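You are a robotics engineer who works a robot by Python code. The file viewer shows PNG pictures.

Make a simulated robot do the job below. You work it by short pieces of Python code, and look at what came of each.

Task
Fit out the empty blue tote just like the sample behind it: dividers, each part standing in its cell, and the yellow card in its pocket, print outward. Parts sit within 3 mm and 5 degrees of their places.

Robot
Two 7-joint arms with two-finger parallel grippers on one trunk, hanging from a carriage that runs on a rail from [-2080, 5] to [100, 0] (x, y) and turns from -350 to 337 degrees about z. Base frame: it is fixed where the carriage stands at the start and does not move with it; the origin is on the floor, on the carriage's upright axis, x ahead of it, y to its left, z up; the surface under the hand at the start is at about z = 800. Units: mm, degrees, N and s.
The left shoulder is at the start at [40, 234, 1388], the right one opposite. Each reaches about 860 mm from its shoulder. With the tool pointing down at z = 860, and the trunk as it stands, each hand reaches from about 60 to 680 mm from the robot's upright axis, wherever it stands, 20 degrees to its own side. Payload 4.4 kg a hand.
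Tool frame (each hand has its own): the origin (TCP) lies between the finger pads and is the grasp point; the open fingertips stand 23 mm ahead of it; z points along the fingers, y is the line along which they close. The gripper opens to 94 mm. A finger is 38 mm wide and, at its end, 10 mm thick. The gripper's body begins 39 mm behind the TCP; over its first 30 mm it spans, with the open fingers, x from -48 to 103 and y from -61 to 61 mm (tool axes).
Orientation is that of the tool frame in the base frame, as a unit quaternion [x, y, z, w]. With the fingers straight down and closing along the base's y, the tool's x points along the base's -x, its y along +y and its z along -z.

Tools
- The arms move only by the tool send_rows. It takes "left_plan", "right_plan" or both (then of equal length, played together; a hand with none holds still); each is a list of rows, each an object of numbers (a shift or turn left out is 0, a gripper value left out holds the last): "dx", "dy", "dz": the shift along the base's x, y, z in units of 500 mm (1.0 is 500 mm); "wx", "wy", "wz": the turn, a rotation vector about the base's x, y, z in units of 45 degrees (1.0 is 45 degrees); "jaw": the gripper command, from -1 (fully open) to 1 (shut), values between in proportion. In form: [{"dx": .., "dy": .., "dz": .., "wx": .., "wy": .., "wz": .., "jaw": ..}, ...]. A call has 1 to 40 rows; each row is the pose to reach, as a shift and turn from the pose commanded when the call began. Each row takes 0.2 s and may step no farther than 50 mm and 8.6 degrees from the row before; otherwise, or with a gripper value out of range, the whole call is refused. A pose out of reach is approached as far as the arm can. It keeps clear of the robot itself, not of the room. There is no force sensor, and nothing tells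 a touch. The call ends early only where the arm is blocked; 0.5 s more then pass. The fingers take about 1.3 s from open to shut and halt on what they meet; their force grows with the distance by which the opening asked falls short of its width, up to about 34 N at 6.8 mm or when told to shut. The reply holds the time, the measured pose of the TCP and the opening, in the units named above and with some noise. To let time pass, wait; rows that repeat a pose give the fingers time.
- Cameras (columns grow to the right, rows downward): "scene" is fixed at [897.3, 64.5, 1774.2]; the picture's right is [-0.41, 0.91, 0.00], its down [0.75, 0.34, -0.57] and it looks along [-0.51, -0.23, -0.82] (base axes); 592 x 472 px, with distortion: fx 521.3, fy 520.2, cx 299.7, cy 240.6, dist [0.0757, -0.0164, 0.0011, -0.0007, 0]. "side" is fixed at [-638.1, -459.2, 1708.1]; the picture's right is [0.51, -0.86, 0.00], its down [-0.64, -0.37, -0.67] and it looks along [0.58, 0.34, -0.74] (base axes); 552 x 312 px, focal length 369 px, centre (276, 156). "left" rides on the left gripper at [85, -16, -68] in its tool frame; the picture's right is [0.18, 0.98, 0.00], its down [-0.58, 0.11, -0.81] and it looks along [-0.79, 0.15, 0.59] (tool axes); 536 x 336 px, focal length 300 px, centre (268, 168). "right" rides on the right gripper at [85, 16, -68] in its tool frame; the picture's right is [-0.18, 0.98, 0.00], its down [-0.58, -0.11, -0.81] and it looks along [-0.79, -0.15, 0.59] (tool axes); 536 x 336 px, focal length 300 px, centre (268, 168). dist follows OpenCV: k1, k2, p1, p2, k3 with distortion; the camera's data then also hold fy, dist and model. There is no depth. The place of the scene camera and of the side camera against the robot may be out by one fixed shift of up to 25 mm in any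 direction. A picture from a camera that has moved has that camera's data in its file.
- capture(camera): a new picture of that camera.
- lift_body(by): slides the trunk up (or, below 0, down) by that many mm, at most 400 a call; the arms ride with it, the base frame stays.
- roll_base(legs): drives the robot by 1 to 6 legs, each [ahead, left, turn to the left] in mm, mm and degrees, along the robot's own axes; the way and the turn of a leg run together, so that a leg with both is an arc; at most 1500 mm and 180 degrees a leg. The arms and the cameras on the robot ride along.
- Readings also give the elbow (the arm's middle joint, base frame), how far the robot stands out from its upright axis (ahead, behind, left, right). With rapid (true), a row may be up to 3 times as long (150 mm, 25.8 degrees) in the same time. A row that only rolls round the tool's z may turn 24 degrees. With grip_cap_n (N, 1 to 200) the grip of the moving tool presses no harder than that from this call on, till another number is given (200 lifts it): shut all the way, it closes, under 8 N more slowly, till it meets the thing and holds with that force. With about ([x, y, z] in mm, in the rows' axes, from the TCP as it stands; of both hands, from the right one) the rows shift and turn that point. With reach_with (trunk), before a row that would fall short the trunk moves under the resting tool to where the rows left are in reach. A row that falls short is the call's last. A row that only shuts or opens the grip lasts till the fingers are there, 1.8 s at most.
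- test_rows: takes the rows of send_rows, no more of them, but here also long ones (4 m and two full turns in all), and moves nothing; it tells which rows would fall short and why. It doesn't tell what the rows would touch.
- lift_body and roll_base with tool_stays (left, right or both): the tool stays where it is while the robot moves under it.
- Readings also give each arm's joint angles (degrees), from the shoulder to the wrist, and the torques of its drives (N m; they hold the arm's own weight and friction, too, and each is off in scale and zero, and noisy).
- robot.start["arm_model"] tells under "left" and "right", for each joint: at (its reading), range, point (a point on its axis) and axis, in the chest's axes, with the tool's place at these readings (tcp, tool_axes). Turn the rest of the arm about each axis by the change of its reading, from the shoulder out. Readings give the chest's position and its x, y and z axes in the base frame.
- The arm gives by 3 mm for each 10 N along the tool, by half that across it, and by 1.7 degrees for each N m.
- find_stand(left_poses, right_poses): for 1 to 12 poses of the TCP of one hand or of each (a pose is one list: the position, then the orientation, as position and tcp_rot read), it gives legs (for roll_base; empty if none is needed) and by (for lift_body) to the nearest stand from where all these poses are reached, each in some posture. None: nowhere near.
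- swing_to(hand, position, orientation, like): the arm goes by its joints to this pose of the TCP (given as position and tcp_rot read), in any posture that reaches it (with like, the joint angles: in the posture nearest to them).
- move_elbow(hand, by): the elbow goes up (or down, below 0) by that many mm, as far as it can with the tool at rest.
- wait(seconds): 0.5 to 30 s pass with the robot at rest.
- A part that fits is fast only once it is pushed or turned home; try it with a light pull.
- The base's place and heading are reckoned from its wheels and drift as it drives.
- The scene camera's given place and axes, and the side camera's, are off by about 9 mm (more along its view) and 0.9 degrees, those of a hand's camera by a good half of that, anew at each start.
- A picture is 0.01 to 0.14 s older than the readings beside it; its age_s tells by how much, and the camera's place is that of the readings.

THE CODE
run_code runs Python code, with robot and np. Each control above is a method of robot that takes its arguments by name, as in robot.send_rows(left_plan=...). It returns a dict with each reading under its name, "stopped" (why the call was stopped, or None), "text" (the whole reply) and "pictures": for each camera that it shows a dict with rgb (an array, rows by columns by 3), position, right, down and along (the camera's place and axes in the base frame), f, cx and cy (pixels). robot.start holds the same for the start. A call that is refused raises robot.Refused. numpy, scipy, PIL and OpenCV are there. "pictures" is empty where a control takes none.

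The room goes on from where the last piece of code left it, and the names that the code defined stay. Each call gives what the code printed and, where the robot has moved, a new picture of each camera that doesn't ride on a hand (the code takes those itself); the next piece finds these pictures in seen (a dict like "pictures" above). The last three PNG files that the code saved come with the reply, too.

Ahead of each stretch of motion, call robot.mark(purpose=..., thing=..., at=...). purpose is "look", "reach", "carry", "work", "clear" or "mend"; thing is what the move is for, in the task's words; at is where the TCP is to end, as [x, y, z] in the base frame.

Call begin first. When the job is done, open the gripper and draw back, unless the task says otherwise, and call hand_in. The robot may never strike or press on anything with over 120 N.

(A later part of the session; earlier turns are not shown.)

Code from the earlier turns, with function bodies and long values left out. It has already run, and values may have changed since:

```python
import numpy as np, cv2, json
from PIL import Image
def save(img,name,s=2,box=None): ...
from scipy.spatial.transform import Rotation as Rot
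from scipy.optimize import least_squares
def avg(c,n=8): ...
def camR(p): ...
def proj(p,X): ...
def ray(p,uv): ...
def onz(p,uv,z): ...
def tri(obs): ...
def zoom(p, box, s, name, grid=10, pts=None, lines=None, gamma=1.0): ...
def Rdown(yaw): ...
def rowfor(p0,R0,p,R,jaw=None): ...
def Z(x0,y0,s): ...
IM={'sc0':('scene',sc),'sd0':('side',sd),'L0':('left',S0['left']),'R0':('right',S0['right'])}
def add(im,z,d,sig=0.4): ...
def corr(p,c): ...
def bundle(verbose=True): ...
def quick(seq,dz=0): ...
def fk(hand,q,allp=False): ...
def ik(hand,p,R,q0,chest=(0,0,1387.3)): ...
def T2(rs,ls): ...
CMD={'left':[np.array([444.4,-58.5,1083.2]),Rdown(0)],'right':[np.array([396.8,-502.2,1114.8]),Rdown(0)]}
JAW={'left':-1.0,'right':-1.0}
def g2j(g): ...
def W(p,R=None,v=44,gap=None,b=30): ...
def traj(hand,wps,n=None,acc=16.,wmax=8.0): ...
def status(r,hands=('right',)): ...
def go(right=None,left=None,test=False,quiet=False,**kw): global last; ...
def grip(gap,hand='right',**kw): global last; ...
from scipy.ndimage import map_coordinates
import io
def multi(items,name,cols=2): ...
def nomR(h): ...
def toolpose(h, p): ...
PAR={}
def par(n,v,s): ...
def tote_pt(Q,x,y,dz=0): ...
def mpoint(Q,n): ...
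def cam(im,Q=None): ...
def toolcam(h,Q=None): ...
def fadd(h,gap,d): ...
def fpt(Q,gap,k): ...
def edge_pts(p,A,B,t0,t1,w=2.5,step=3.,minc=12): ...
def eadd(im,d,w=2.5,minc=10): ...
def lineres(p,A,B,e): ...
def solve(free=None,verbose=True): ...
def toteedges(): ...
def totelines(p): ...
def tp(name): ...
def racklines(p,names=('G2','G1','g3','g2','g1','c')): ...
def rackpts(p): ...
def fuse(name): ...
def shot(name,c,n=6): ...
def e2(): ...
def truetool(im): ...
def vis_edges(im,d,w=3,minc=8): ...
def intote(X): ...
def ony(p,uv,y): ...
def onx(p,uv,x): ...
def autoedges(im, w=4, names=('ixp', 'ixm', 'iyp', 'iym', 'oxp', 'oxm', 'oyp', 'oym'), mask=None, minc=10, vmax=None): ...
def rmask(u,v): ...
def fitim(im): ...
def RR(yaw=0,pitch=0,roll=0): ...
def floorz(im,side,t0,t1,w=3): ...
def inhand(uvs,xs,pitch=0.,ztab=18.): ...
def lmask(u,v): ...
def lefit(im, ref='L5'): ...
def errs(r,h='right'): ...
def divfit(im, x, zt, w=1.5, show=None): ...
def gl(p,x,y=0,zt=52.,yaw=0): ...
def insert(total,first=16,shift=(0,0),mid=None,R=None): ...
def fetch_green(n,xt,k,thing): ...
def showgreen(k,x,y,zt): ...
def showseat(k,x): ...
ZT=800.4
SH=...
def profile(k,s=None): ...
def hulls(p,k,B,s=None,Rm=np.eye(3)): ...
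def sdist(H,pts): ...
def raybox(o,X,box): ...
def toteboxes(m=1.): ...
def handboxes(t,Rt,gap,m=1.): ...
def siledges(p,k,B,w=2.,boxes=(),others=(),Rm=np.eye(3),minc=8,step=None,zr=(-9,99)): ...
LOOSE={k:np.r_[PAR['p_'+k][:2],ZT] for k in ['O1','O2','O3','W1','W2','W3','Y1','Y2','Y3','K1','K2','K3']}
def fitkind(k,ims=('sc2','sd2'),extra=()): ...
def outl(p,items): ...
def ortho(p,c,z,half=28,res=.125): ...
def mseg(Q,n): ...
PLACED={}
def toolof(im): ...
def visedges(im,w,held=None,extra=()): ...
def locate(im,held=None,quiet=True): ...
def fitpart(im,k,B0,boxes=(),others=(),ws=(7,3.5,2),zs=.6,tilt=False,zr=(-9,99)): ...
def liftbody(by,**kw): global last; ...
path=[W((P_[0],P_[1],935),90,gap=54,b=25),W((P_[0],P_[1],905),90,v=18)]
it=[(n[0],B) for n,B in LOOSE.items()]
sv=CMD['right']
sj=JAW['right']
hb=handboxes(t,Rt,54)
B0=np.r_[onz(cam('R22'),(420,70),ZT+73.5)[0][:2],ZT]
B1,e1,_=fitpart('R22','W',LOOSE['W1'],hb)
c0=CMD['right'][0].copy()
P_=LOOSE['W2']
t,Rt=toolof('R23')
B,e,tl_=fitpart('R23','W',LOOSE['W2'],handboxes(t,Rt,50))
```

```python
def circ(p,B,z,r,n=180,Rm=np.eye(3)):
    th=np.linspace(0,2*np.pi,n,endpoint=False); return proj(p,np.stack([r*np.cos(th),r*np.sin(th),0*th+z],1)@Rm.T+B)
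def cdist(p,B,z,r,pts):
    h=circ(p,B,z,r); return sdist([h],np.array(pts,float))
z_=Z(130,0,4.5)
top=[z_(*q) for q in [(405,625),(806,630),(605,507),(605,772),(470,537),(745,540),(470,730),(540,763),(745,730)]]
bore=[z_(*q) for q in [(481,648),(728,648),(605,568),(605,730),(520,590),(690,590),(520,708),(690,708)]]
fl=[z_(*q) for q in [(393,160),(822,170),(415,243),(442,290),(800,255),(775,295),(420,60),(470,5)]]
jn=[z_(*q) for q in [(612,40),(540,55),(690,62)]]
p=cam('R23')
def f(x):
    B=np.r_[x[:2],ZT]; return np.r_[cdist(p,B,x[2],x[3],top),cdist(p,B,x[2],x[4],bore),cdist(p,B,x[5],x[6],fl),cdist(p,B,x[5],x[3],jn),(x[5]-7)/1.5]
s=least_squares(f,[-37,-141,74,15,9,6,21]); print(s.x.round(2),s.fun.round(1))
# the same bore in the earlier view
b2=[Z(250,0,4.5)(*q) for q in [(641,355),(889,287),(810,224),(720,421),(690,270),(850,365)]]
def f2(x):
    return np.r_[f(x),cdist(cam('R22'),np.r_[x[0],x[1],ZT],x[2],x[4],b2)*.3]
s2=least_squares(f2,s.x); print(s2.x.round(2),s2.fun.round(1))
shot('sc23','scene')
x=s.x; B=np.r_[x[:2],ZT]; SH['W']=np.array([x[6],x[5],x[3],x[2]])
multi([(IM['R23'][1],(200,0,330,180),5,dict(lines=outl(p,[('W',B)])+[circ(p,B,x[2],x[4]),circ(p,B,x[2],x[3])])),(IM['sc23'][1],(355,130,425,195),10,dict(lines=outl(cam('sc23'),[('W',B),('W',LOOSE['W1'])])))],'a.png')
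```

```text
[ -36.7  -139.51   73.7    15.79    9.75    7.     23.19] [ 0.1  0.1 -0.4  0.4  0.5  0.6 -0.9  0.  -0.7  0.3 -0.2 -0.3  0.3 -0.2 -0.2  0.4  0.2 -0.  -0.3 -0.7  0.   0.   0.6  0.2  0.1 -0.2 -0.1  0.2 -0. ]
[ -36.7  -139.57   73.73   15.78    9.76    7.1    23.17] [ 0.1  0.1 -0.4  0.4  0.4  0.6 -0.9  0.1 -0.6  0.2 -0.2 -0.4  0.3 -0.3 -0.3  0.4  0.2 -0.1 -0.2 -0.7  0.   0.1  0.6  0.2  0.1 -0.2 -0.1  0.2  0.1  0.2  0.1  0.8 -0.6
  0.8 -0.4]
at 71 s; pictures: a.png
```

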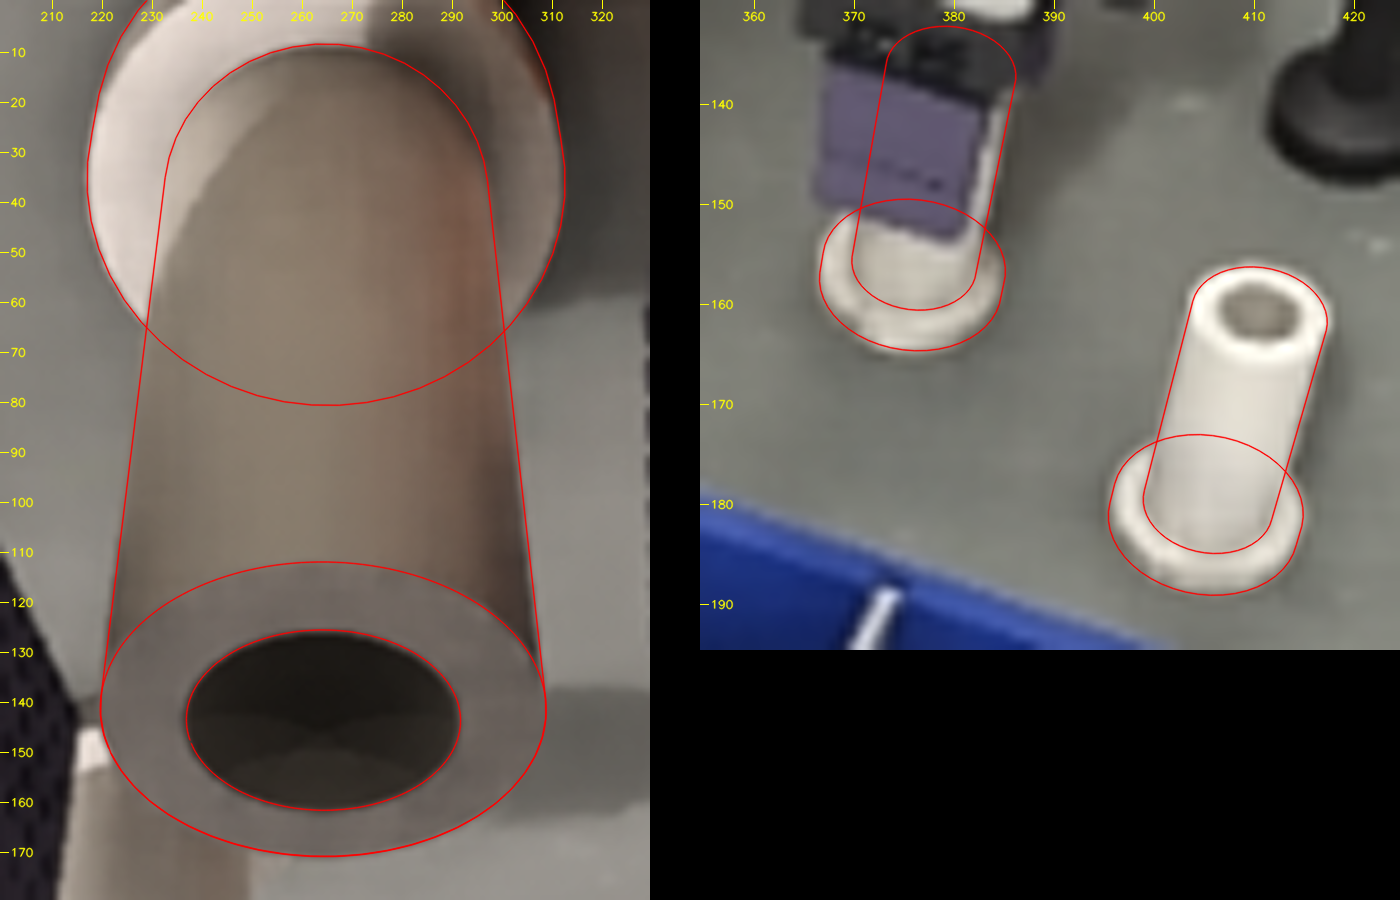

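```python
def feats(k,s):
    if k=='W': return [(0,s[0]),(s[1],s[0]),(s[1],s[2]),(s[3],s[2]),(s[3],9.75)],[(s[1],s[3],s[2])]
    if k=='Y': return [(s[1],s[2]),(s[3],s[2])],[(s[1],s[3],s[2])]
    if k=='O': return [(0,s[0]),(s[1],s[0]),(s[2],s[3]),(s[4],s[3])],[(0,s[1],s[0]),(s[2],s[4],s[3])]
    return [(0,s[0]),(s[1],s[0]),(s[2],s[3]),(s[4],s[5]),(s[6],s[5])],[(0,s[1],s[0]),(s[2],s[4],s[3]),(s[4],s[6],s[5])]
NTH=72; TH2=np.linspace(0,2*np.pi,NTH,endpoint=False)
def cont3d(p,k,B,s,Rm):
    cs,gs=feats(k,s); X=[];T=[]
    for z,r in cs:
        X.append(np.stack([r*np.cos(TH2),r*np.sin(TH2),0*TH2+z],1));T.append(np.stack([-np.sin(TH2),np.cos(TH2),0*TH2],1))
    o=(p['position']-B)@Rm; a=np.arctan2(o[1],o[0]);d=np.hypot(o[0],o[1])
    for z0,z1,r in gs:
        for sg in(-1,1):
            th=a+sg*np.arccos(min(r/d,.99)); zz=np.linspace(z0,z1,18)[1:-1]
            X.append(np.stack([0*zz+r*np.cos(th),0*zz+r*np.sin(th),zz],1));T.append(np.tile([0,0,1.],(len(zz),1)))
    return np.vstack(X),np.vstack(T)
def insolid(k,L,m=.4):
    r=np.hypot(L[...,0],L[...,1]);z=L[...,2];out=np.zeros(r.shape,bool)
    for (z0,r0),(z1,r1) in profile(k): out|=(z>z0+.05)&(z<z1-.05)&(r<r0+(r1-r0)*(z-z0)/(z1-z0)-m)
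    return out
def viscont(p,k,B,Rm,boxes,others):
    L,T=cont3d(p,k,B,SH[k],Rm); X=L@Rm.T+B; o=p['position']; d=o-X; d/=np.linalg.norm(d,axis=1,keepdims=True)
    tt=np.r_[np.arange(.7,8,.7),np.arange(8,110,2.)]; S=X[:,None]+d[:,None]*tt[None,:,None]
    ok=~insolid(k,(S-B)@Rm).any(1)
    for k2,B2 in others: ok&=~insolid(k2,X[:,None]+d[:,None]*np.arange(5,200,2.)[None,:,None]-B2,-2).any(1)
    for b in boxes: ok&=~raybox(o,X,b)
    uv=proj(p,X); t=proj(p,X+.2*T@Rm.T)-uv; ln=np.linalg.norm(t,axis=1); N=np.stack([t[:,1],-t[:,0]],1)/ln[:,None]
    ok&=(uv[:,0]>5)&(uv[:,0]<p['rgb'].shape[1]-6)&(uv[:,1]>3)&(uv[:,1]<p['rgb'].shape[0]-6)
    return ok,X,uv,N
def gradimg(p):
    if 'G' not in p or p.get('Gid')!=id(p['rgb']):
        im=np.sqrt(p['rgb'].astype(np.float32)/255)*255; im=cv2.GaussianBlur(im,(0,0),.6)
        return cv2.Sobel(im,cv2.CV_32F,1,0,ksize=3)/8,cv2.Sobel(im,cv2.CV_32F,0,1,ksize=3)/8
def gn(G,uv,N):
    u=uv[...,0].astype(np.float32).reshape(1,-1);v=uv[...,1].astype(np.float32).reshape(1,-1);sh=uv.shape[:-1]
    f=lambda A:np.stack([map_coordinates(A[...,c],[v[0],u[0]],order=1) for c in range(3)],-1).reshape(sh+(3,))
    return np.linalg.norm(f(G[0])*N[...,0:1]+f(G[1])*N[...,1:2],axis=-1)
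RMX=lambda a:Rot.from_rotvec(np.radians([a[0],a[1],0])).as_matrix()
def measure(p,G,k,B,Rm,boxes,others,w,minc=2.):
    ok,X,uv,N=viscont(p,k,B,Rm,boxes,others); idx=np.where(ok)[0]; s=np.arange(-w-1,w+1.01,.25)
    g=gn(G,uv[idx,None]+s[None,:,None]*N[idx,None],np.repeat(N[idx,None],len(s),1)); I=[];E=[]
    for j,gr in zip(idx,g):
        i=np.argmax(gr*(np.abs(s)<=w))
        if gr[i]<minc or abs(s[i])>=w: continue
        wt=np.clip(gr-.7*gr[i],0,None)*(np.abs(s-s[i])<=1.); I.append(j);E.append(uv[j]+N[j]*(wt@s/wt.sum()))
    I=np.array(I,int); return I,np.array(E).reshape(-1,2),N[I],len(idx)
def fitp(im,k,B0,boxes=(),others=(),rng=5.,zs=.5,tilt=0.02,shape=0.,say=True,st=.5,Rm0=(0,0)):
    p=cam(im);G=gradimg(p);B=np.array(B0,float);tl=np.array(Rm0,float)
    if rng:
        ok,X,uv,N=viscont(p,k,B,RMX(tl),boxes,others); g=np.arange(-rng,rng+.01,st); D=np.array([(a,b,0) for a in g for b in g])
        if ok.sum()<8: print('  not seen'); return None
        U=proj(p,(X[ok][None]+D[:,None]).reshape(-1,3)).reshape(len(D),-1,2)
        sc_=np.minimum(gn(G,U,np.repeat(N[ok][None],len(D),0)),6).mean(1); B=B+D[np.argmax(sc_)]
    s0=SH[k].copy()
    for w in(2.5,1.5,1.2):
        I,E,N,nv=measure(p,G,k,B,RMX(tl),boxes,others,w)
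        if len(I)<8: print('  few edges'); return None
        def f(y):
            Rm=RMX(y[3:5]); L,_=cont3d(p,k,y[:3],y[5:],Rm)
            return np.r_[((proj(p,L[I]@Rm.T+y[:3])-E)*N).sum(1)/(.3*np.sqrt(max(len(I)/30,1))),(y[2]-B0[2])/zs,(y[3:5]-Rm0)/tilt,(y[5:]-s0)/max(shape,.001)]
        s=least_squares(f,np.r_[B,tl,SH[k]],loss='soft_l1',x_scale='jac'); B=s.x[:3];tl=s.x[3:5]
        if shape: SH[k]=s.x[5:].copy()
    mad=np.median(np.abs(s.fun[:len(I)]))*.3*np.sqrt(max(len(I)/30,1))
    if say: print('  %s %s: %d/%d edges, mad %.2f px, base %s tilt %s'%(im,k,len(I),nv,mad,B.round(1),tl.round(1)),SH[k].round(1) if shape else '')
    return dict(B=B,tl=tl,E=E,frac=len(I)/nv,mad=mad,k=k,im=im,boxes=boxes,others=others)
def view(F,box=(170,0,370,220),s=3.3,gamma=.7):
    p=cam(F['im']); ok,X,uv,N=viscont(p,F['k'],F['B'],RMX(F['tl']),F['boxes'],F['others'])
    return (IM[F['im']][1],box,s,dict(gamma=gamma,grid=20,lines=[[q-[n[1],-n[0]]*np.array(.5),q+[n[1],-n[0]]*np.array(.5)] for q,n in zip(uv[ok],N[ok])]))
F0=fitp('R23','W',LOOSE['W2'],handboxes(t,Rt,50))
r=grip(0)
shot('R24','right'); t,Rt=toolof('R24'); F=fitp('R24','W',F0['B'],handboxes(t,Rt,31.5),tilt=1.)
print('in tool',((F['B']-t)@Rt).round(2))
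multi([view(F0),view(F)],'a.png')
```

```text
R23 W: 253/263 edges, mad 0.24 px, base [ -36.5 -139.4  800.4] tilt [0. 0.] 
t=72.1 stopped=None chest=[-0.8, 0.8, 1488.8]
 right pos [-36.4, -141.2, 877.1] err [ 0.2 -0.7  0.1] rot [ 0.16 -0.   -0.24] gap 31.2 q [-5.3, 37.4, -95.7, 107.7, -9.4, -70.8, 7.8] tq [-3.0, 4.33, -2.15, 7.03, -0.04, 0.12, -0.15]
  R24 W: 226/227 edges, mad 0.28 px, base [ -36.6 -139.3  800.4] tilt [ 0.1 -0.1] 
in tool [-0.72 -0.   76.52]
at 72 s; pictures: scene, side, a.png
```

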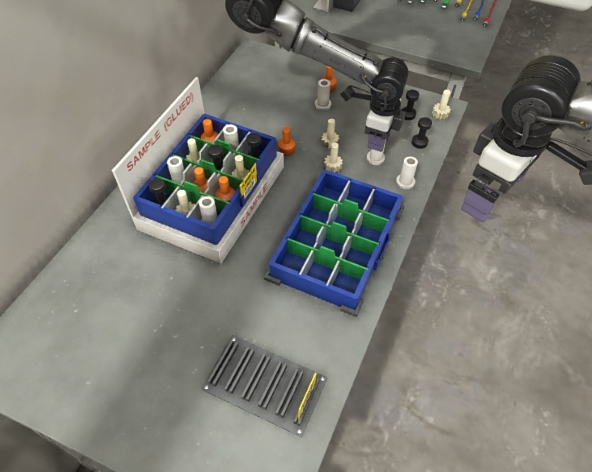

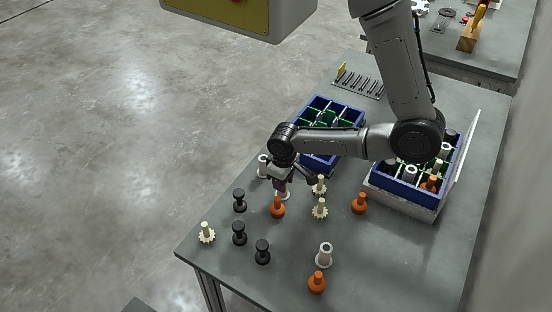

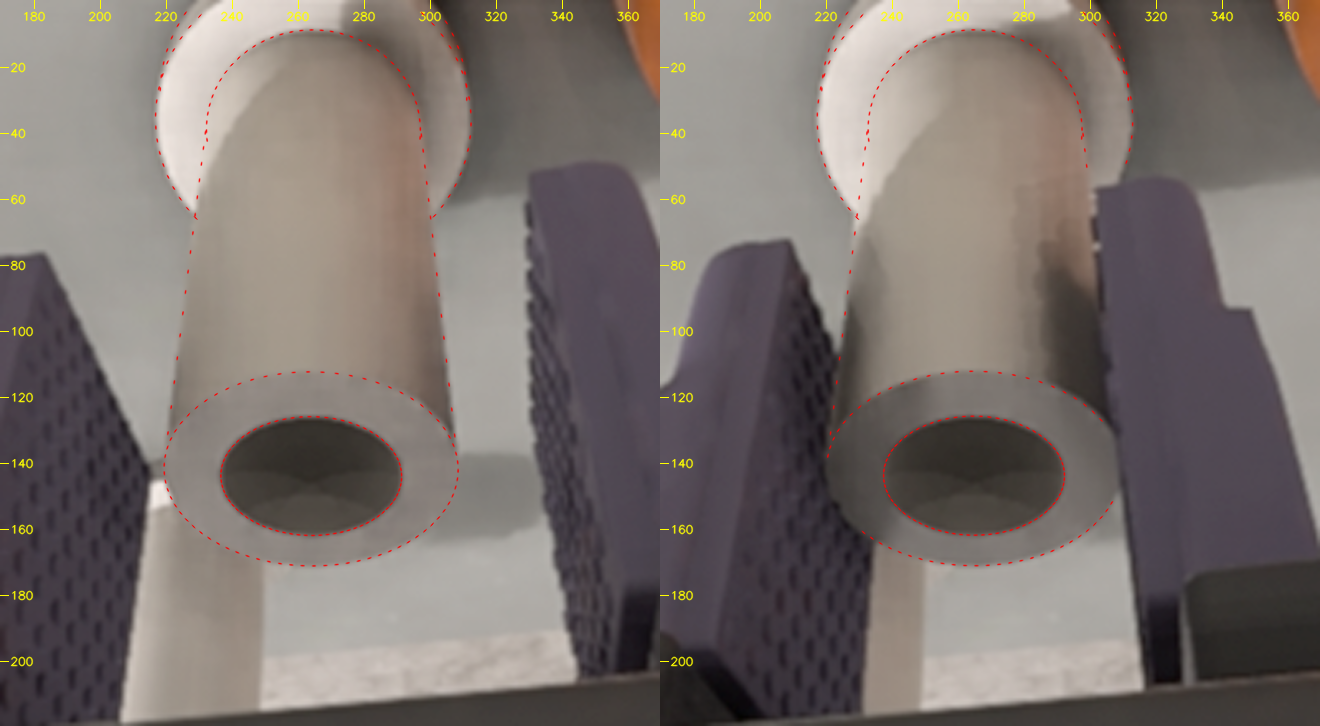

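```python
ZF=PAR['tote'][3]-50.3; NSH=[30]
def nm(pre): NSH[0]+=1; return pre+str(NSH[0])
NAME={'W':'white sleeve','O':'orange plug','Y':'cream gear','K':'black spool'}
BIAS=np.array([0,0.7,0])
def carry(n,cell,inh,yaw=90,via=()):
    k=n[0]; tg=tote_pt(PAR,cell[0],cell[1],-50.3); off=Rdown(yaw).apply(inh); T_=tg-off+BIAS; c0=CMD['right'][0].copy()
    path=[W((c0[0],c0[1],968),None,v=28,b=25)]+[W((v[0],v[1],968),yaw,b=50) for v in via]+[W((T_[0],T_[1],968),yaw,b=14),W((T_[0],T_[1],946),yaw,v=11,b=0),W(T_+[0,0,3.5],yaw,v=20)]
    tr=go(right=path,test=True) if via is None else None
    robot.mark(purpose='carry',thing=NAME[k],at=[round(float(a)) for a in T_])
    r=go(right=path,quiet=True); e,er=errs(r); print(' carry',r['stopped'],e.round(1),er.round(2),'gap',r['right_finger_gap'],'elbow',r['right_elbow'],r['right_joint angles'])
    LOOSE.pop(n,None); return check(n,cell,inh)
def check(n,cell,inh):
    k=n[0]; im=nm('R'); shot(im,'right',4); t,Rt=toolof(im); t,Rt=locate(im,(k,t+Rt@inh))
    gap=last['right_finger_gap']; F=fitp(im,k,t+Rt@inh,handboxes(t,Rt,gap)+toteboxes(.5),list(PLACED.values()),rng=2,tilt=1.)
    q=intote(F['B']); F['err']=q-[cell[0],cell[1],-50.3]; F['err2']=intote(t+Rt@inh)-[cell[0],cell[1],-50.3]
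    print('  off its place',F['err'].round(1),' by the grasp picture',F['err2'].round(1)); return F
inh=(F['B']-t)@Rt
F=carry('W2',(105.3,60.6),inh)
multi([view(F,(0,0,536,230),2.5)],'a.png',1)
```

```text
carry None [-2.6 -0.7 -0.7] [ 0.32 -0.16  0.  ] gap 31.2 elbow [206.0, -335.5, 1168.7] [26.0, 20.5, -75.4, 83.4, 31.7, -72.9, -25.9]
  R31: 10 edges, rms 0.19 px, tool in tote [103.3  60.   29.4] tilt [ 0.2  0.1 -0.1]
  R31 W: 171/171 edges, mad 0.24 px, base [353.2 -70.4 808.9] tilt [-0.3  0.1] 
  off its place [-2.2 -0.4  3.5]  by the grasp picture [-2.2  0.4  3.2]
at 76 s; pictures: scene, side, a.png
```

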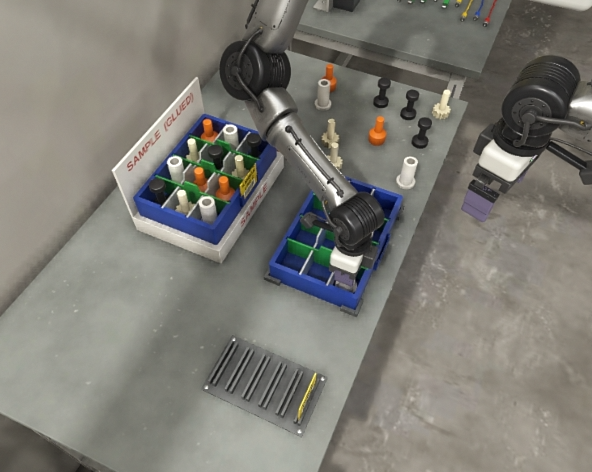

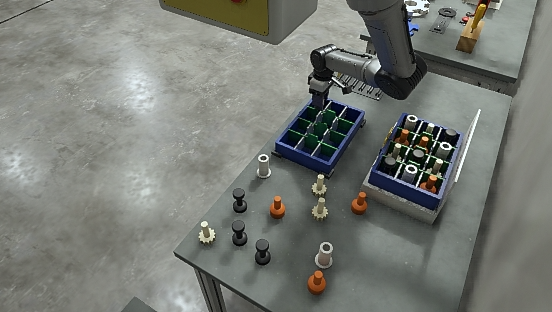

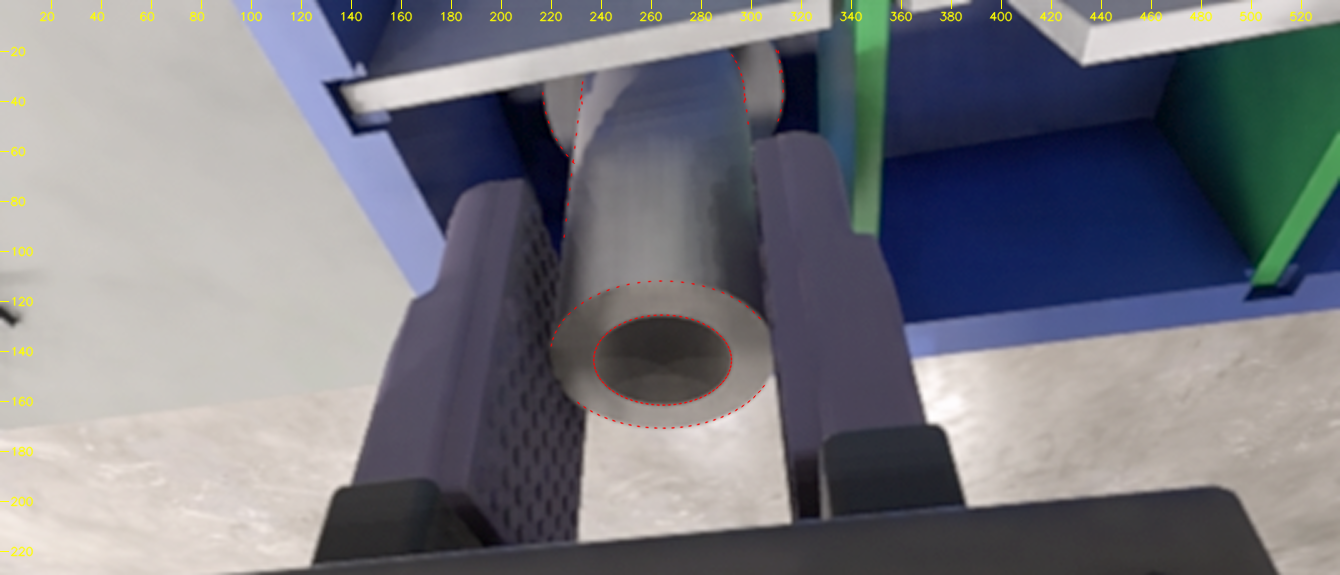

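```python
def setdown(n,cell,inh,F):
    t,Rt=toolof(F['im']); trk=t-CMD['right'][0]+BIAS; err=(F['err']+F['err2'])/2
    sh=-(err[:2]-0.6*trk[:2]); dz=-(err[2]-0.5*trk[2])-0.7; c0=CMD['right'][0].copy()
    r=go(right=[W(c0+[sh[0],sh[1],dz*.4],None,v=3,b=.5),W(c0+[sh[0],sh[1],dz],None,v=2.5)],quiet=True); e,er=errs(r); print(' set',sh.round(1),round(dz,1),e.round(1),er.round(2))
    return check(n,cell,inh)
F=setdown('W2',(105.3,60.6),inh,F)
```

```text
set [1.  0.1] -4.2 [ 0.3 -1.2  1.6] [ 0.41 -0.08 -0.16]
  R32: 10 edges, rms 0.25 px, tool in tote [105.4  59.9  26.2] tilt [ 0.1 -0.1 -0.4]
  R32 W: 165/165 edges, mad 0.27 px, base [355.6 -70.7 805.7] tilt [-0.4 -0.1] 
  off its place [ 0.2 -0.7  0.3]  by the grasp picture [ 0.2  0.2 -0. ]
at 77 s; pictures: scene, side
```

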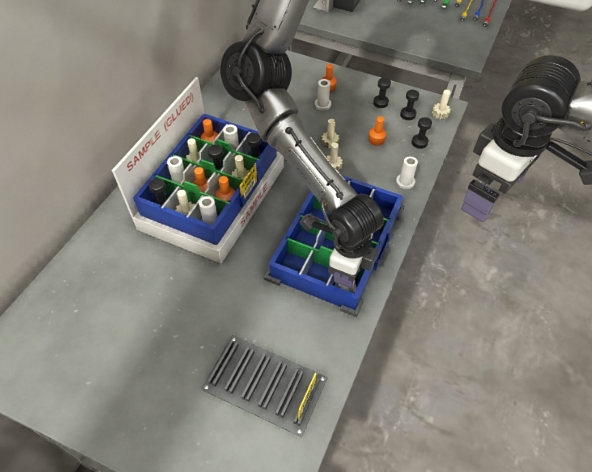

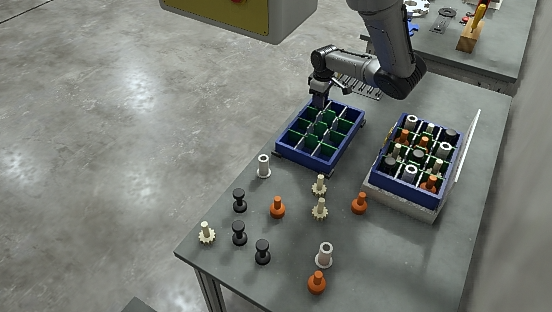

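```python
OPEN={'W':39.5,'O':28,'Y':28,'K':40}; PRE={'W':52,'O':44,'Y':44,'K':54}
def release(n,cell,F):
    k=n[0]; robot.mark(purpose='clear',thing=NAME[k],at=[round(float(a)) for a in CMD['right'][0]+[0,0,50]])
    r=robot.send_rows(right_plan=[{'jaw':g2j(OPEN[k])}]); JAW['right']=g2j(OPEN[k]); globals()['last']=r
    im=nm('R'); shot(im,'right',4); t,Rt=locate(im,(k,F['B'])); B0=np.r_[F['B'][:2],ZF]
    G=fitp(im,k,B0,handboxes(t,Rt,r['right_finger_gap'])+toteboxes(.5),list(PLACED.values()),rng=2,zs=.3)
    PLACED[n]=(k,G['B'].copy()); print('  released',n,'off',(intote(G['B'])-[cell[0],cell[1],-50.3]).round(1),'gap',r['right_finger_gap']); return G
def approach(n,yaw=90,via=(),zt=930):
    k=n[0];P_=LOOSE[n]+BIAS; c0=CMD['right'][0].copy()
    path=[W((c0[0],c0[1],zt),None,v=25,b=20)]+[W((v[0],v[1],zt),None,b=50) for v in via]+[W((P_[0],P_[1],zt),yaw,gap=PRE[k],b=11),W((P_[0],P_[1],907),yaw,v=14)]
    n_=len(traj('right',path)); tr=robot.test_rows(right_plan=[rowfor(*CMD['right'],p_,R_) for p_,R_,j_ in traj('right',path+[W((P_[0],P_[1],877)),W((P_[0],P_[1],968))])])
    if 'every row is in reach' not in tr['text']: print(tr['text']); return None
    robot.mark(purpose='reach',thing=NAME[k],at=[round(P_[0]),round(P_[1]),877])
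    r=go(right=path,quiet=True); e,er=errs(r); print(' approach',n,r['stopped'],e.round(1),er.round(2),'elbow',r['right_elbow'],r['right_joint angles'])
    im=nm('R'); shot(im,'right',4); t,Rt=toolof(im)
    F=fitp(im,k,LOOSE[n],handboxes(t,Rt,r['right_finger_gap']),[(m[0],B) for m,B in LOOSE.items() if m!=n])
    if F: print('  from expected',(F['B']-LOOSE[n]).round(1))
    return F
def good(F): return F is not None and F['frac']>.75 and F['mad']<.5
def take(n,F,yaw=90,z=877):
    k=n[0]; P_=F['B']*.7+LOOSE[n]*.3+BIAS
    r=go(right=[W((P_[0],P_[1],CMD['right'][0][2]-7),yaw,v=12,b=3),W((P_[0],P_[1],z),yaw,v=14)],quiet=True); e,er=errs(r)
    im=nm('R'); shot(im,'right',4); t,Rt=toolof(im); oth=[(m[0],B) for m,B in LOOSE.items() if m!=n]
    F1=fitp(im,k,np.r_[F['B'][:2],ZT],handboxes(t,Rt,r['right_finger_gap']),oth,rng=4)
    if not(good(F1) and np.abs((F1['B']-t)[:2]).max()<5): print('not closing'); return F1,None,None
    r=robot.send_rows(right_plan=[{'jaw':1.0}]); JAW['right']=1.0; globals()['last']=r
    im=nm('R'); shot(im,'right',4); t,Rt=toolof(im)
    F2=fitp(im,k,np.r_[F1['B'][:2],ZT],handboxes(t,Rt,r['right_finger_gap']),oth,rng=3,tilt=1.)
    inh=(F2['B']-t)@Rt; print(' took',n,'gap',r['right_finger_gap'],'in tool',inh.round(1)); return F1,F2,inh
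G=release('W2',(105.3,60.6),F)
Fa=approach('W1')
if good(Fa): F1,F2,inh=take('W1',Fa); multi([view(G),view(Fa),view(F1),view(F2)],'a.png')
```

```text
R33: 10 edges, rms 0.27 px, tool in tote [105.1  59.5  26.3] tilt [ 0.   0.1 -0.2]
  R33 W: 203/205 edges, mad 0.36 px, base [355.1 -70.9 806. ] tilt [-0.  0.] 
  released W2 off [-0.3 -1.   0.6] gap 39.8
 approach W1 None [-1.6 -0.5 -1.5] [ 0.16 -0.16  0.  ] elbow [28.2, -364.5, 1133.3] [-1.8, 25.2, -93.2, 108.8, -3.4, -83.7, 3.2]
  R34 W: 190/196 edges, mad 0.23 px, base [  9.2 -46.5 799.9] tilt [-0. -0.] 
  from expected [-0.5 -0.1 -0.5]
  R35 W: 248/256 edges, mad 0.25 px, base [  8.9 -46.  799.2] tilt [ 0. -0.] 
  R36 W: 211/215 edges, mad 0.35 px, base [  9.  -46.  799.6] tilt [0.3 0.1] 
 took W1 gap 30.4 in tool [ 0.7  0.1 76.7]
at 83 s; pictures: scene, side, a.png
```

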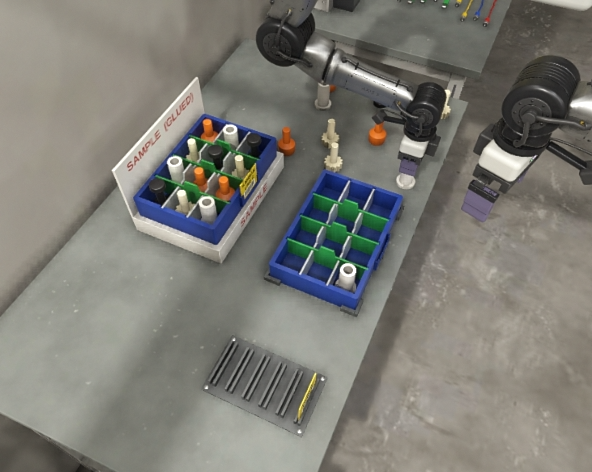

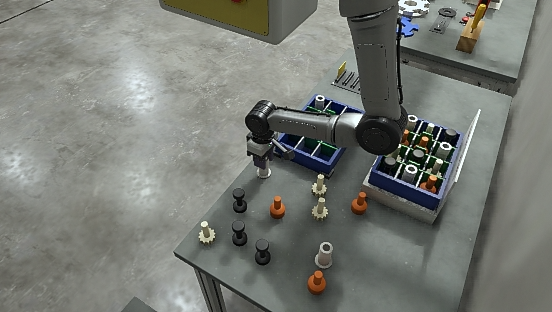

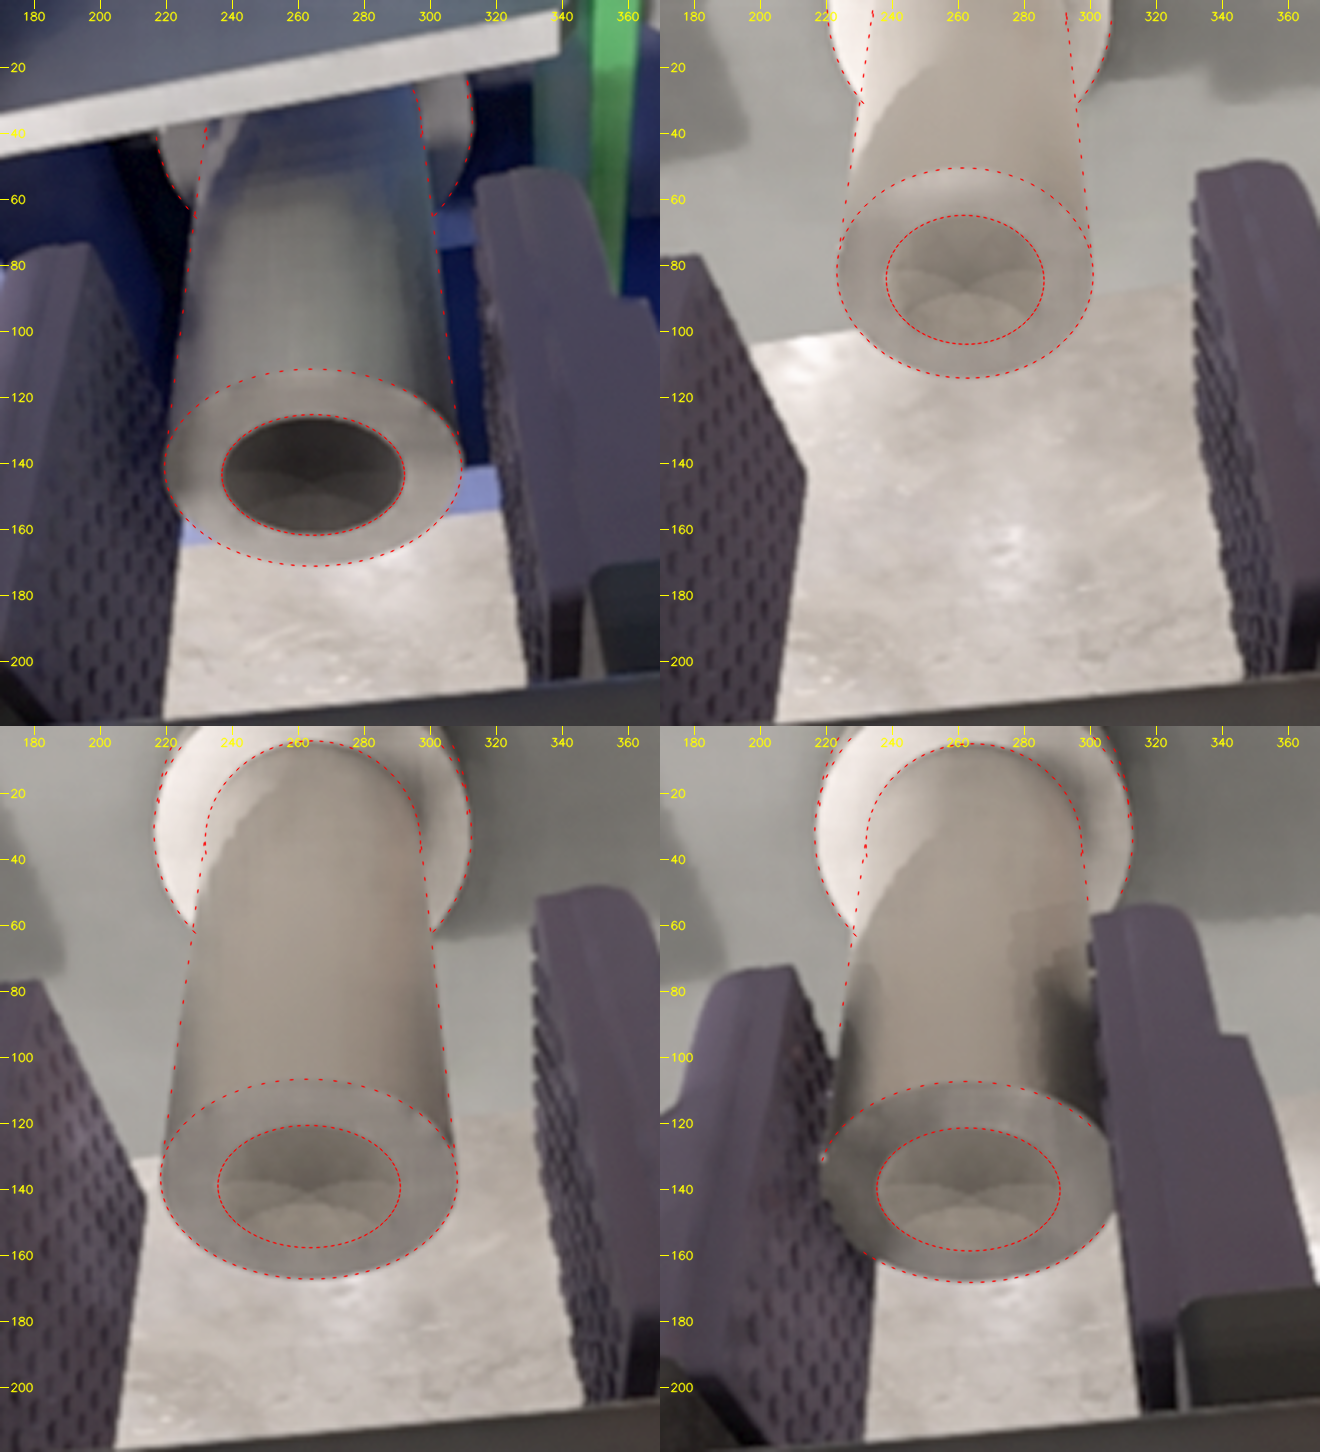

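```python
CELL={'W2':(105.3,60.6),'W1':(35.15,-60.6),'Y1':(105.3,0),'O1':(35.15,0),'Y2':(-35.15,-60.6),'O2':(35.15,60.6),'K1':(105.3,-60.6),'W3':(-105.3,0),'K2':(-35.15,0),'K3':(-105.3,60.6),'O3':(-105.3,-60.6),'Y3':(-35.15,60.6)}
def crosscheck(ns,cams=('scene','left'),show=None):
    import contextlib
    ims={}
    for c in cams:
        im=nm({'scene':'sc','left':'L','side':'sd'}[c]); shot(im,c,8); ims[c]=im
        if c=='left':
            with contextlib.redirect_stdout(io.StringIO()): locate(im)
    t,Rt=CMD['right'][0],CMD['right'][1].as_matrix(); hb=handboxes(t,Rt,last['right_finger_gap'],3)+[(t+[0,0,150],np.eye(3),np.array([65,65,70.]))]; V={c:[] for c in cams}
    for n in ns:
        k,B=PLACED[n]; s=n
        for c in cams:
            F=fitp(ims[c],k,np.r_[B[:2],ZF],toteboxes(1.)+hb,[v for m,v in PLACED.items() if m!=n],rng=2,zs=.2,say=False)
            if F: s+='  %s %s (%d, %.2f)'%(c,(intote(F['B'])[:2]-CELL[n]).round(1),len(F['E']),F['mad']); V[c]+=view(F)[3]['lines']
        print(s,' hand',(intote(B)[:2]-CELL[n]).round(1))
    return ims,V
ims,V=crosscheck(['W2'])
def place(n,inh,yaw=90,via=()):
    F=carry(n,CELL[n],inh,yaw,via)
    if not(good(F) and np.abs(F['err'][:2]).max()<4.5 and F['err'][2]<7): print('CHECK'); return F,False
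    F=setdown(n,CELL[n],inh,F); e=(F['err']+F['err2'])/2
    return F,bool(good(F) and np.hypot(*e[:2])<1.7 and e[2]<1.3)
F,ok=place('W1',inh); print(ok)
multi([(IM[ims['scene']][1],(325,250,375,305),10,dict(lines=V['scene'])),(IM[ims['left']][1],(285,30,345,90),10,dict(lines=V['left'])),view(F,(130,0,400,230),2.5)],'a.png',2)
```

```text
W2  scene [-0.1  0.2] (213, 0.32)  left [0.1 0.8] (194, 0.49)  hand [-0.3 -1. ]
 carry None [ 1.7 -2.1  0.1] [ 0.16 -0.16  0.  ] gap 30.4 elbow [154.7, -448.8, 1202.1] [20.4, 39.5, -77.7, 98.5, 30.4, -66.5, -23.8]
  R39: 12 edges, rms 0.35 px, tool in tote [ 35.4 -61.3  31.1] tilt [-0.1 -0.1 -0.1]
  R39 W: 162/162 edges, mad 0.29 px, base [ 285.1 -193.9  810.7] tilt [-0.6  0.1] 
  off its place [ 0.1 -2.9  5.3]  by the grasp picture [ 0.2 -1.6  4.7]
 set [-0.1  1.4] -5.1 [-0.2 -1.4  1. ] [ 0.16 -0.16  0.  ]
  R40: 13 edges, rms 0.32 px, tool in tote [ 35.  -58.3  27.3] tilt [-0.2  0.   0.1]
  R40 W: 167/168 edges, mad 0.33 px, base [ 284.6 -190.8  806.9] tilt [-0.6  0.2] 
  off its place [-0.4  0.1  1.5]  by the grasp picture [-0.3  1.2  1. ]
True
at 88 s; pictures: scene, side, a.png
```

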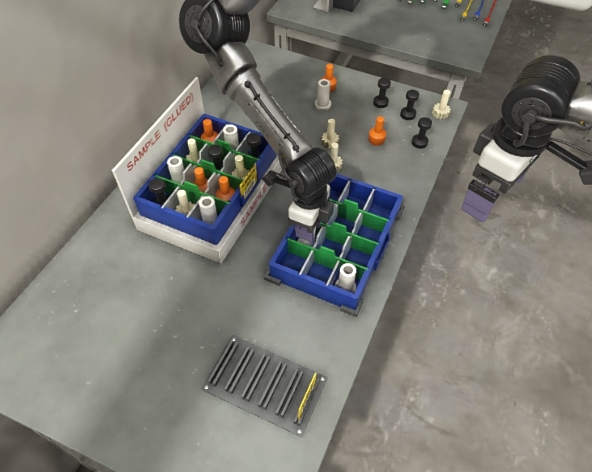

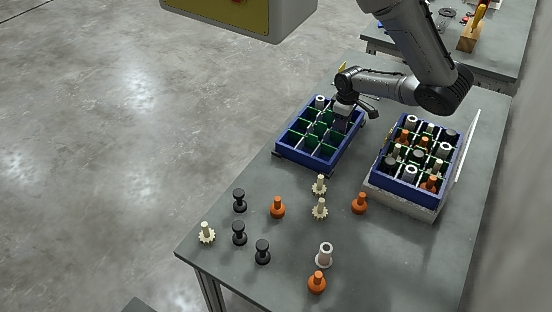

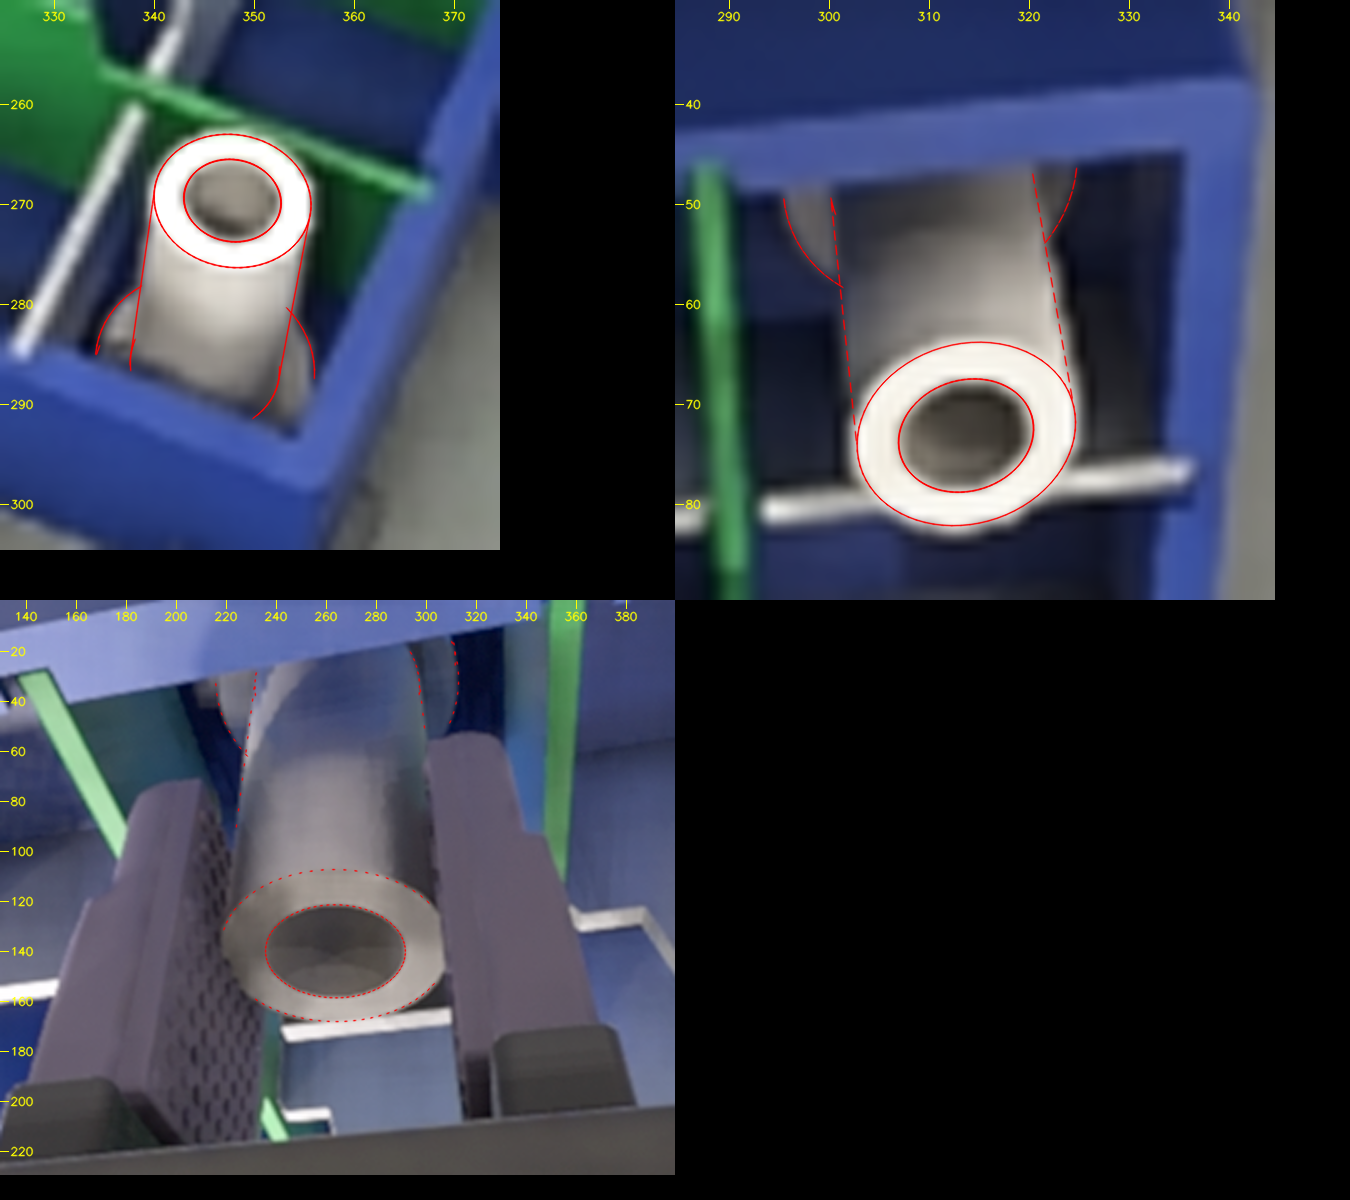

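```python
def phase(im,B,z,boxes=(),r0=18.5,r1=22.5,others=()):
    p=cam(im); th=np.radians(np.arange(0,360,1.)); rr=np.linspace(r0,r1,6)
    X=np.stack([B[0]+np.outer(rr,np.cos(th)),B[1]+np.outer(rr,np.sin(th)),np.full((6,360),B[2]+z)],-1).reshape(-1,3); uv=proj(p,X)
    ok=(uv[:,0]>1)&(uv[:,0]<p['rgb'].shape[1]-2)&(uv[:,1]>1)&(uv[:,1]<p['rgb'].shape[0]-2)&(sdist(hulls(p,'Y',B)[1:],uv)>1.5)
    for b in boxes: ok&=~raybox(p['position'],X,b)
    g=map_coordinates(p['rgb'].astype(float)[...,:2].mean(2),[uv[:,1],uv[:,0]],order=1).reshape(6,360).mean(0); ok=ok.reshape(6,360).all(0)
    from scipy.ndimage import uniform_filter1d
    lo=uniform_filter1d(g*ok,30,mode='wrap')/np.maximum(uniform_filter1d(ok*1.,30,mode='wrap'),.2); c=((g-lo)*ok*np.exp(12j*th)).sum()/max(ok.sum(),1)
    return round(np.degrees(np.angle(c))/12,1),round(abs(c),1),int(ok.sum())
for n in('Y1','Y2','Y3'): print(n,[(im,z,phase(im,LOOSE[n],z)) for im in('sc2','sd2') for z in(19,21)])
print(phase('L1',LOOSE['Y1'],19),phase('L1',LOOSE['Y1'],21))
G=release('W1',CELL['W1'],F)
Fa=approach('Y1')
multi([view(Fa,(170,0,370,160),6)],'a.png',1)
```

```text
Y1 [('sc2', 19, (np.float64(3.3), np.float64(6.9), 274)), ('sc2', 21, (np.float64(14.9), np.float64(0.2), 274)), ('sd2', 19, (np.float64(4.4), np.float64(11.0), 267)), ('sd2', 21, (np.float64(7.0), np.float64(2.1), 267))]
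Y2 [('sc2', 19, (np.float64(-14.6), np.float64(4.5), 273)), ('sc2', 21, (np.float64(-8.4), np.float64(0.6), 273)), ('sd2', 19, (np.float64(12.9), np.float64(7.3), 268)), ('sd2', 21, (np.float64(4.1), np.float64(1.4), 268))]
Y3 [('sc2', 19, (np.float64(-13.7), np.float64(5.2), 272)), ('sc2', 21, (np.float64(-0.0), np.float64(0.3), 272)), ('sd2', 19, (np.float64(14.4), np.float64(5.2), 271)), ('sd2', 21, (np.float64(2.2), np.float64(2.9), 271))]
(np.float64(4.9), np.float64(8.3), 242) (np.float64(-15.0), np.float64(4.7), 232)
  R41: 13 edges, rms 0.32 px, tool in tote [ 35.1 -58.2  26.2] tilt [-0.3  0.   0.1]
  R41 W: 211/211 edges, mad 0.45 px, base [ 284.7 -190.3  807.1] tilt [-0.  0.] 
  released W1 off [-0.3  0.7  1.7] gap 39.1
 approach Y1 None [-1.2  0.9  0.5] [ 0.24 -0.24  0.  ] elbow [22.5, -509.8, 1233.2] [-4.0, 52.1, -86.2, 117.4, -1.4, -65.1, -1.8]
  R42 Y: 122/127 edges, mad 0.34 px, base [  32.5 -229.9  802. ] tilt [0. 0.] 
  from expected [-1.3 -0.5  1.6]
at 92 s; pictures: scene, side, a.png
```

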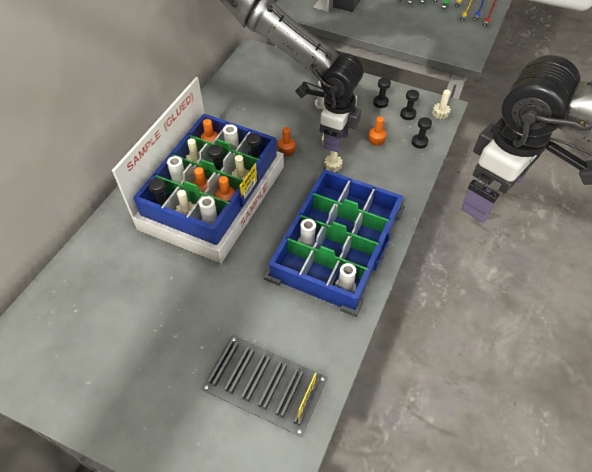

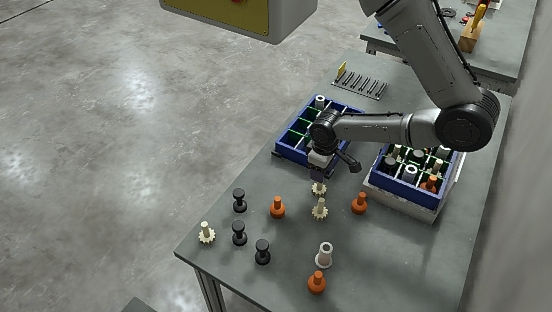

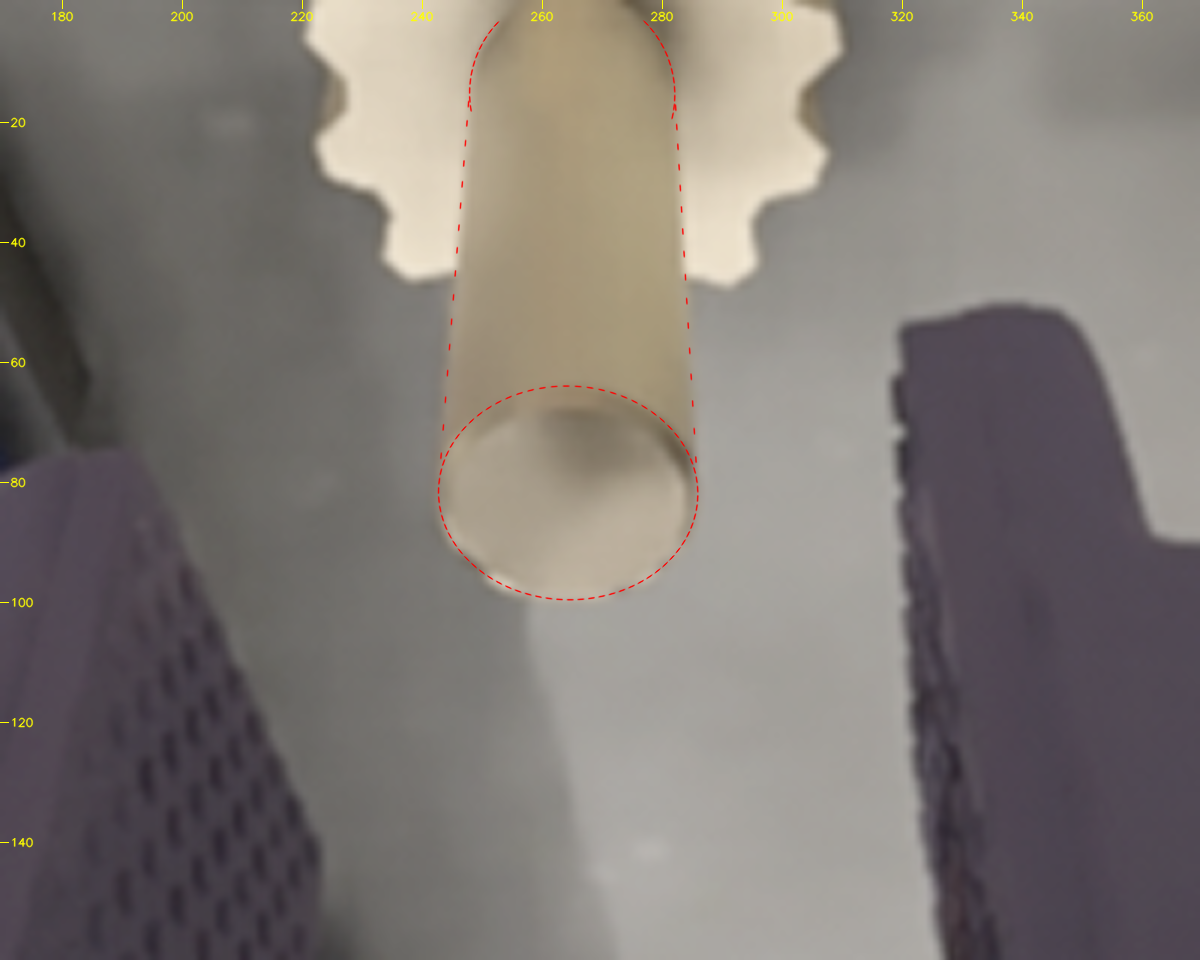

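```python
def descend(n,F,yaw=90,z=877):
    P_=F['B']*.7+LOOSE[n]*.3+BIAS
    r=go(right=[W((P_[0],P_[1],CMD['right'][0][2]-7),yaw,v=12,b=3),W((P_[0],P_[1],z),yaw,v=14)],quiet=True); print(errs(r))
    im=nm('R'); shot(im,'right',6); return im
imY=descend('Y1',Fa,94.5)
t,Rt=toolof(imY); print(t)
zoom(IM[imY][1],(205,0,325,170),7,'a.png',gamma=.9)
Image.fromarray(np.hstack([ortho(cam(imY),Fa['B'],ZT+18,res=.08),ortho(cam('R42'),Fa['B'],ZT+18,res=.08)])).save('b.png')
```

```text
(array([-1.21463263, -1.0161933 , -0.9       ]), array([ 0.08415568, -0.07779271, -0.04185728]))
[  31.34222923 -228.90312823  876.23054899]
at 93 s; pictures: scene, side, a.png, b.png
```

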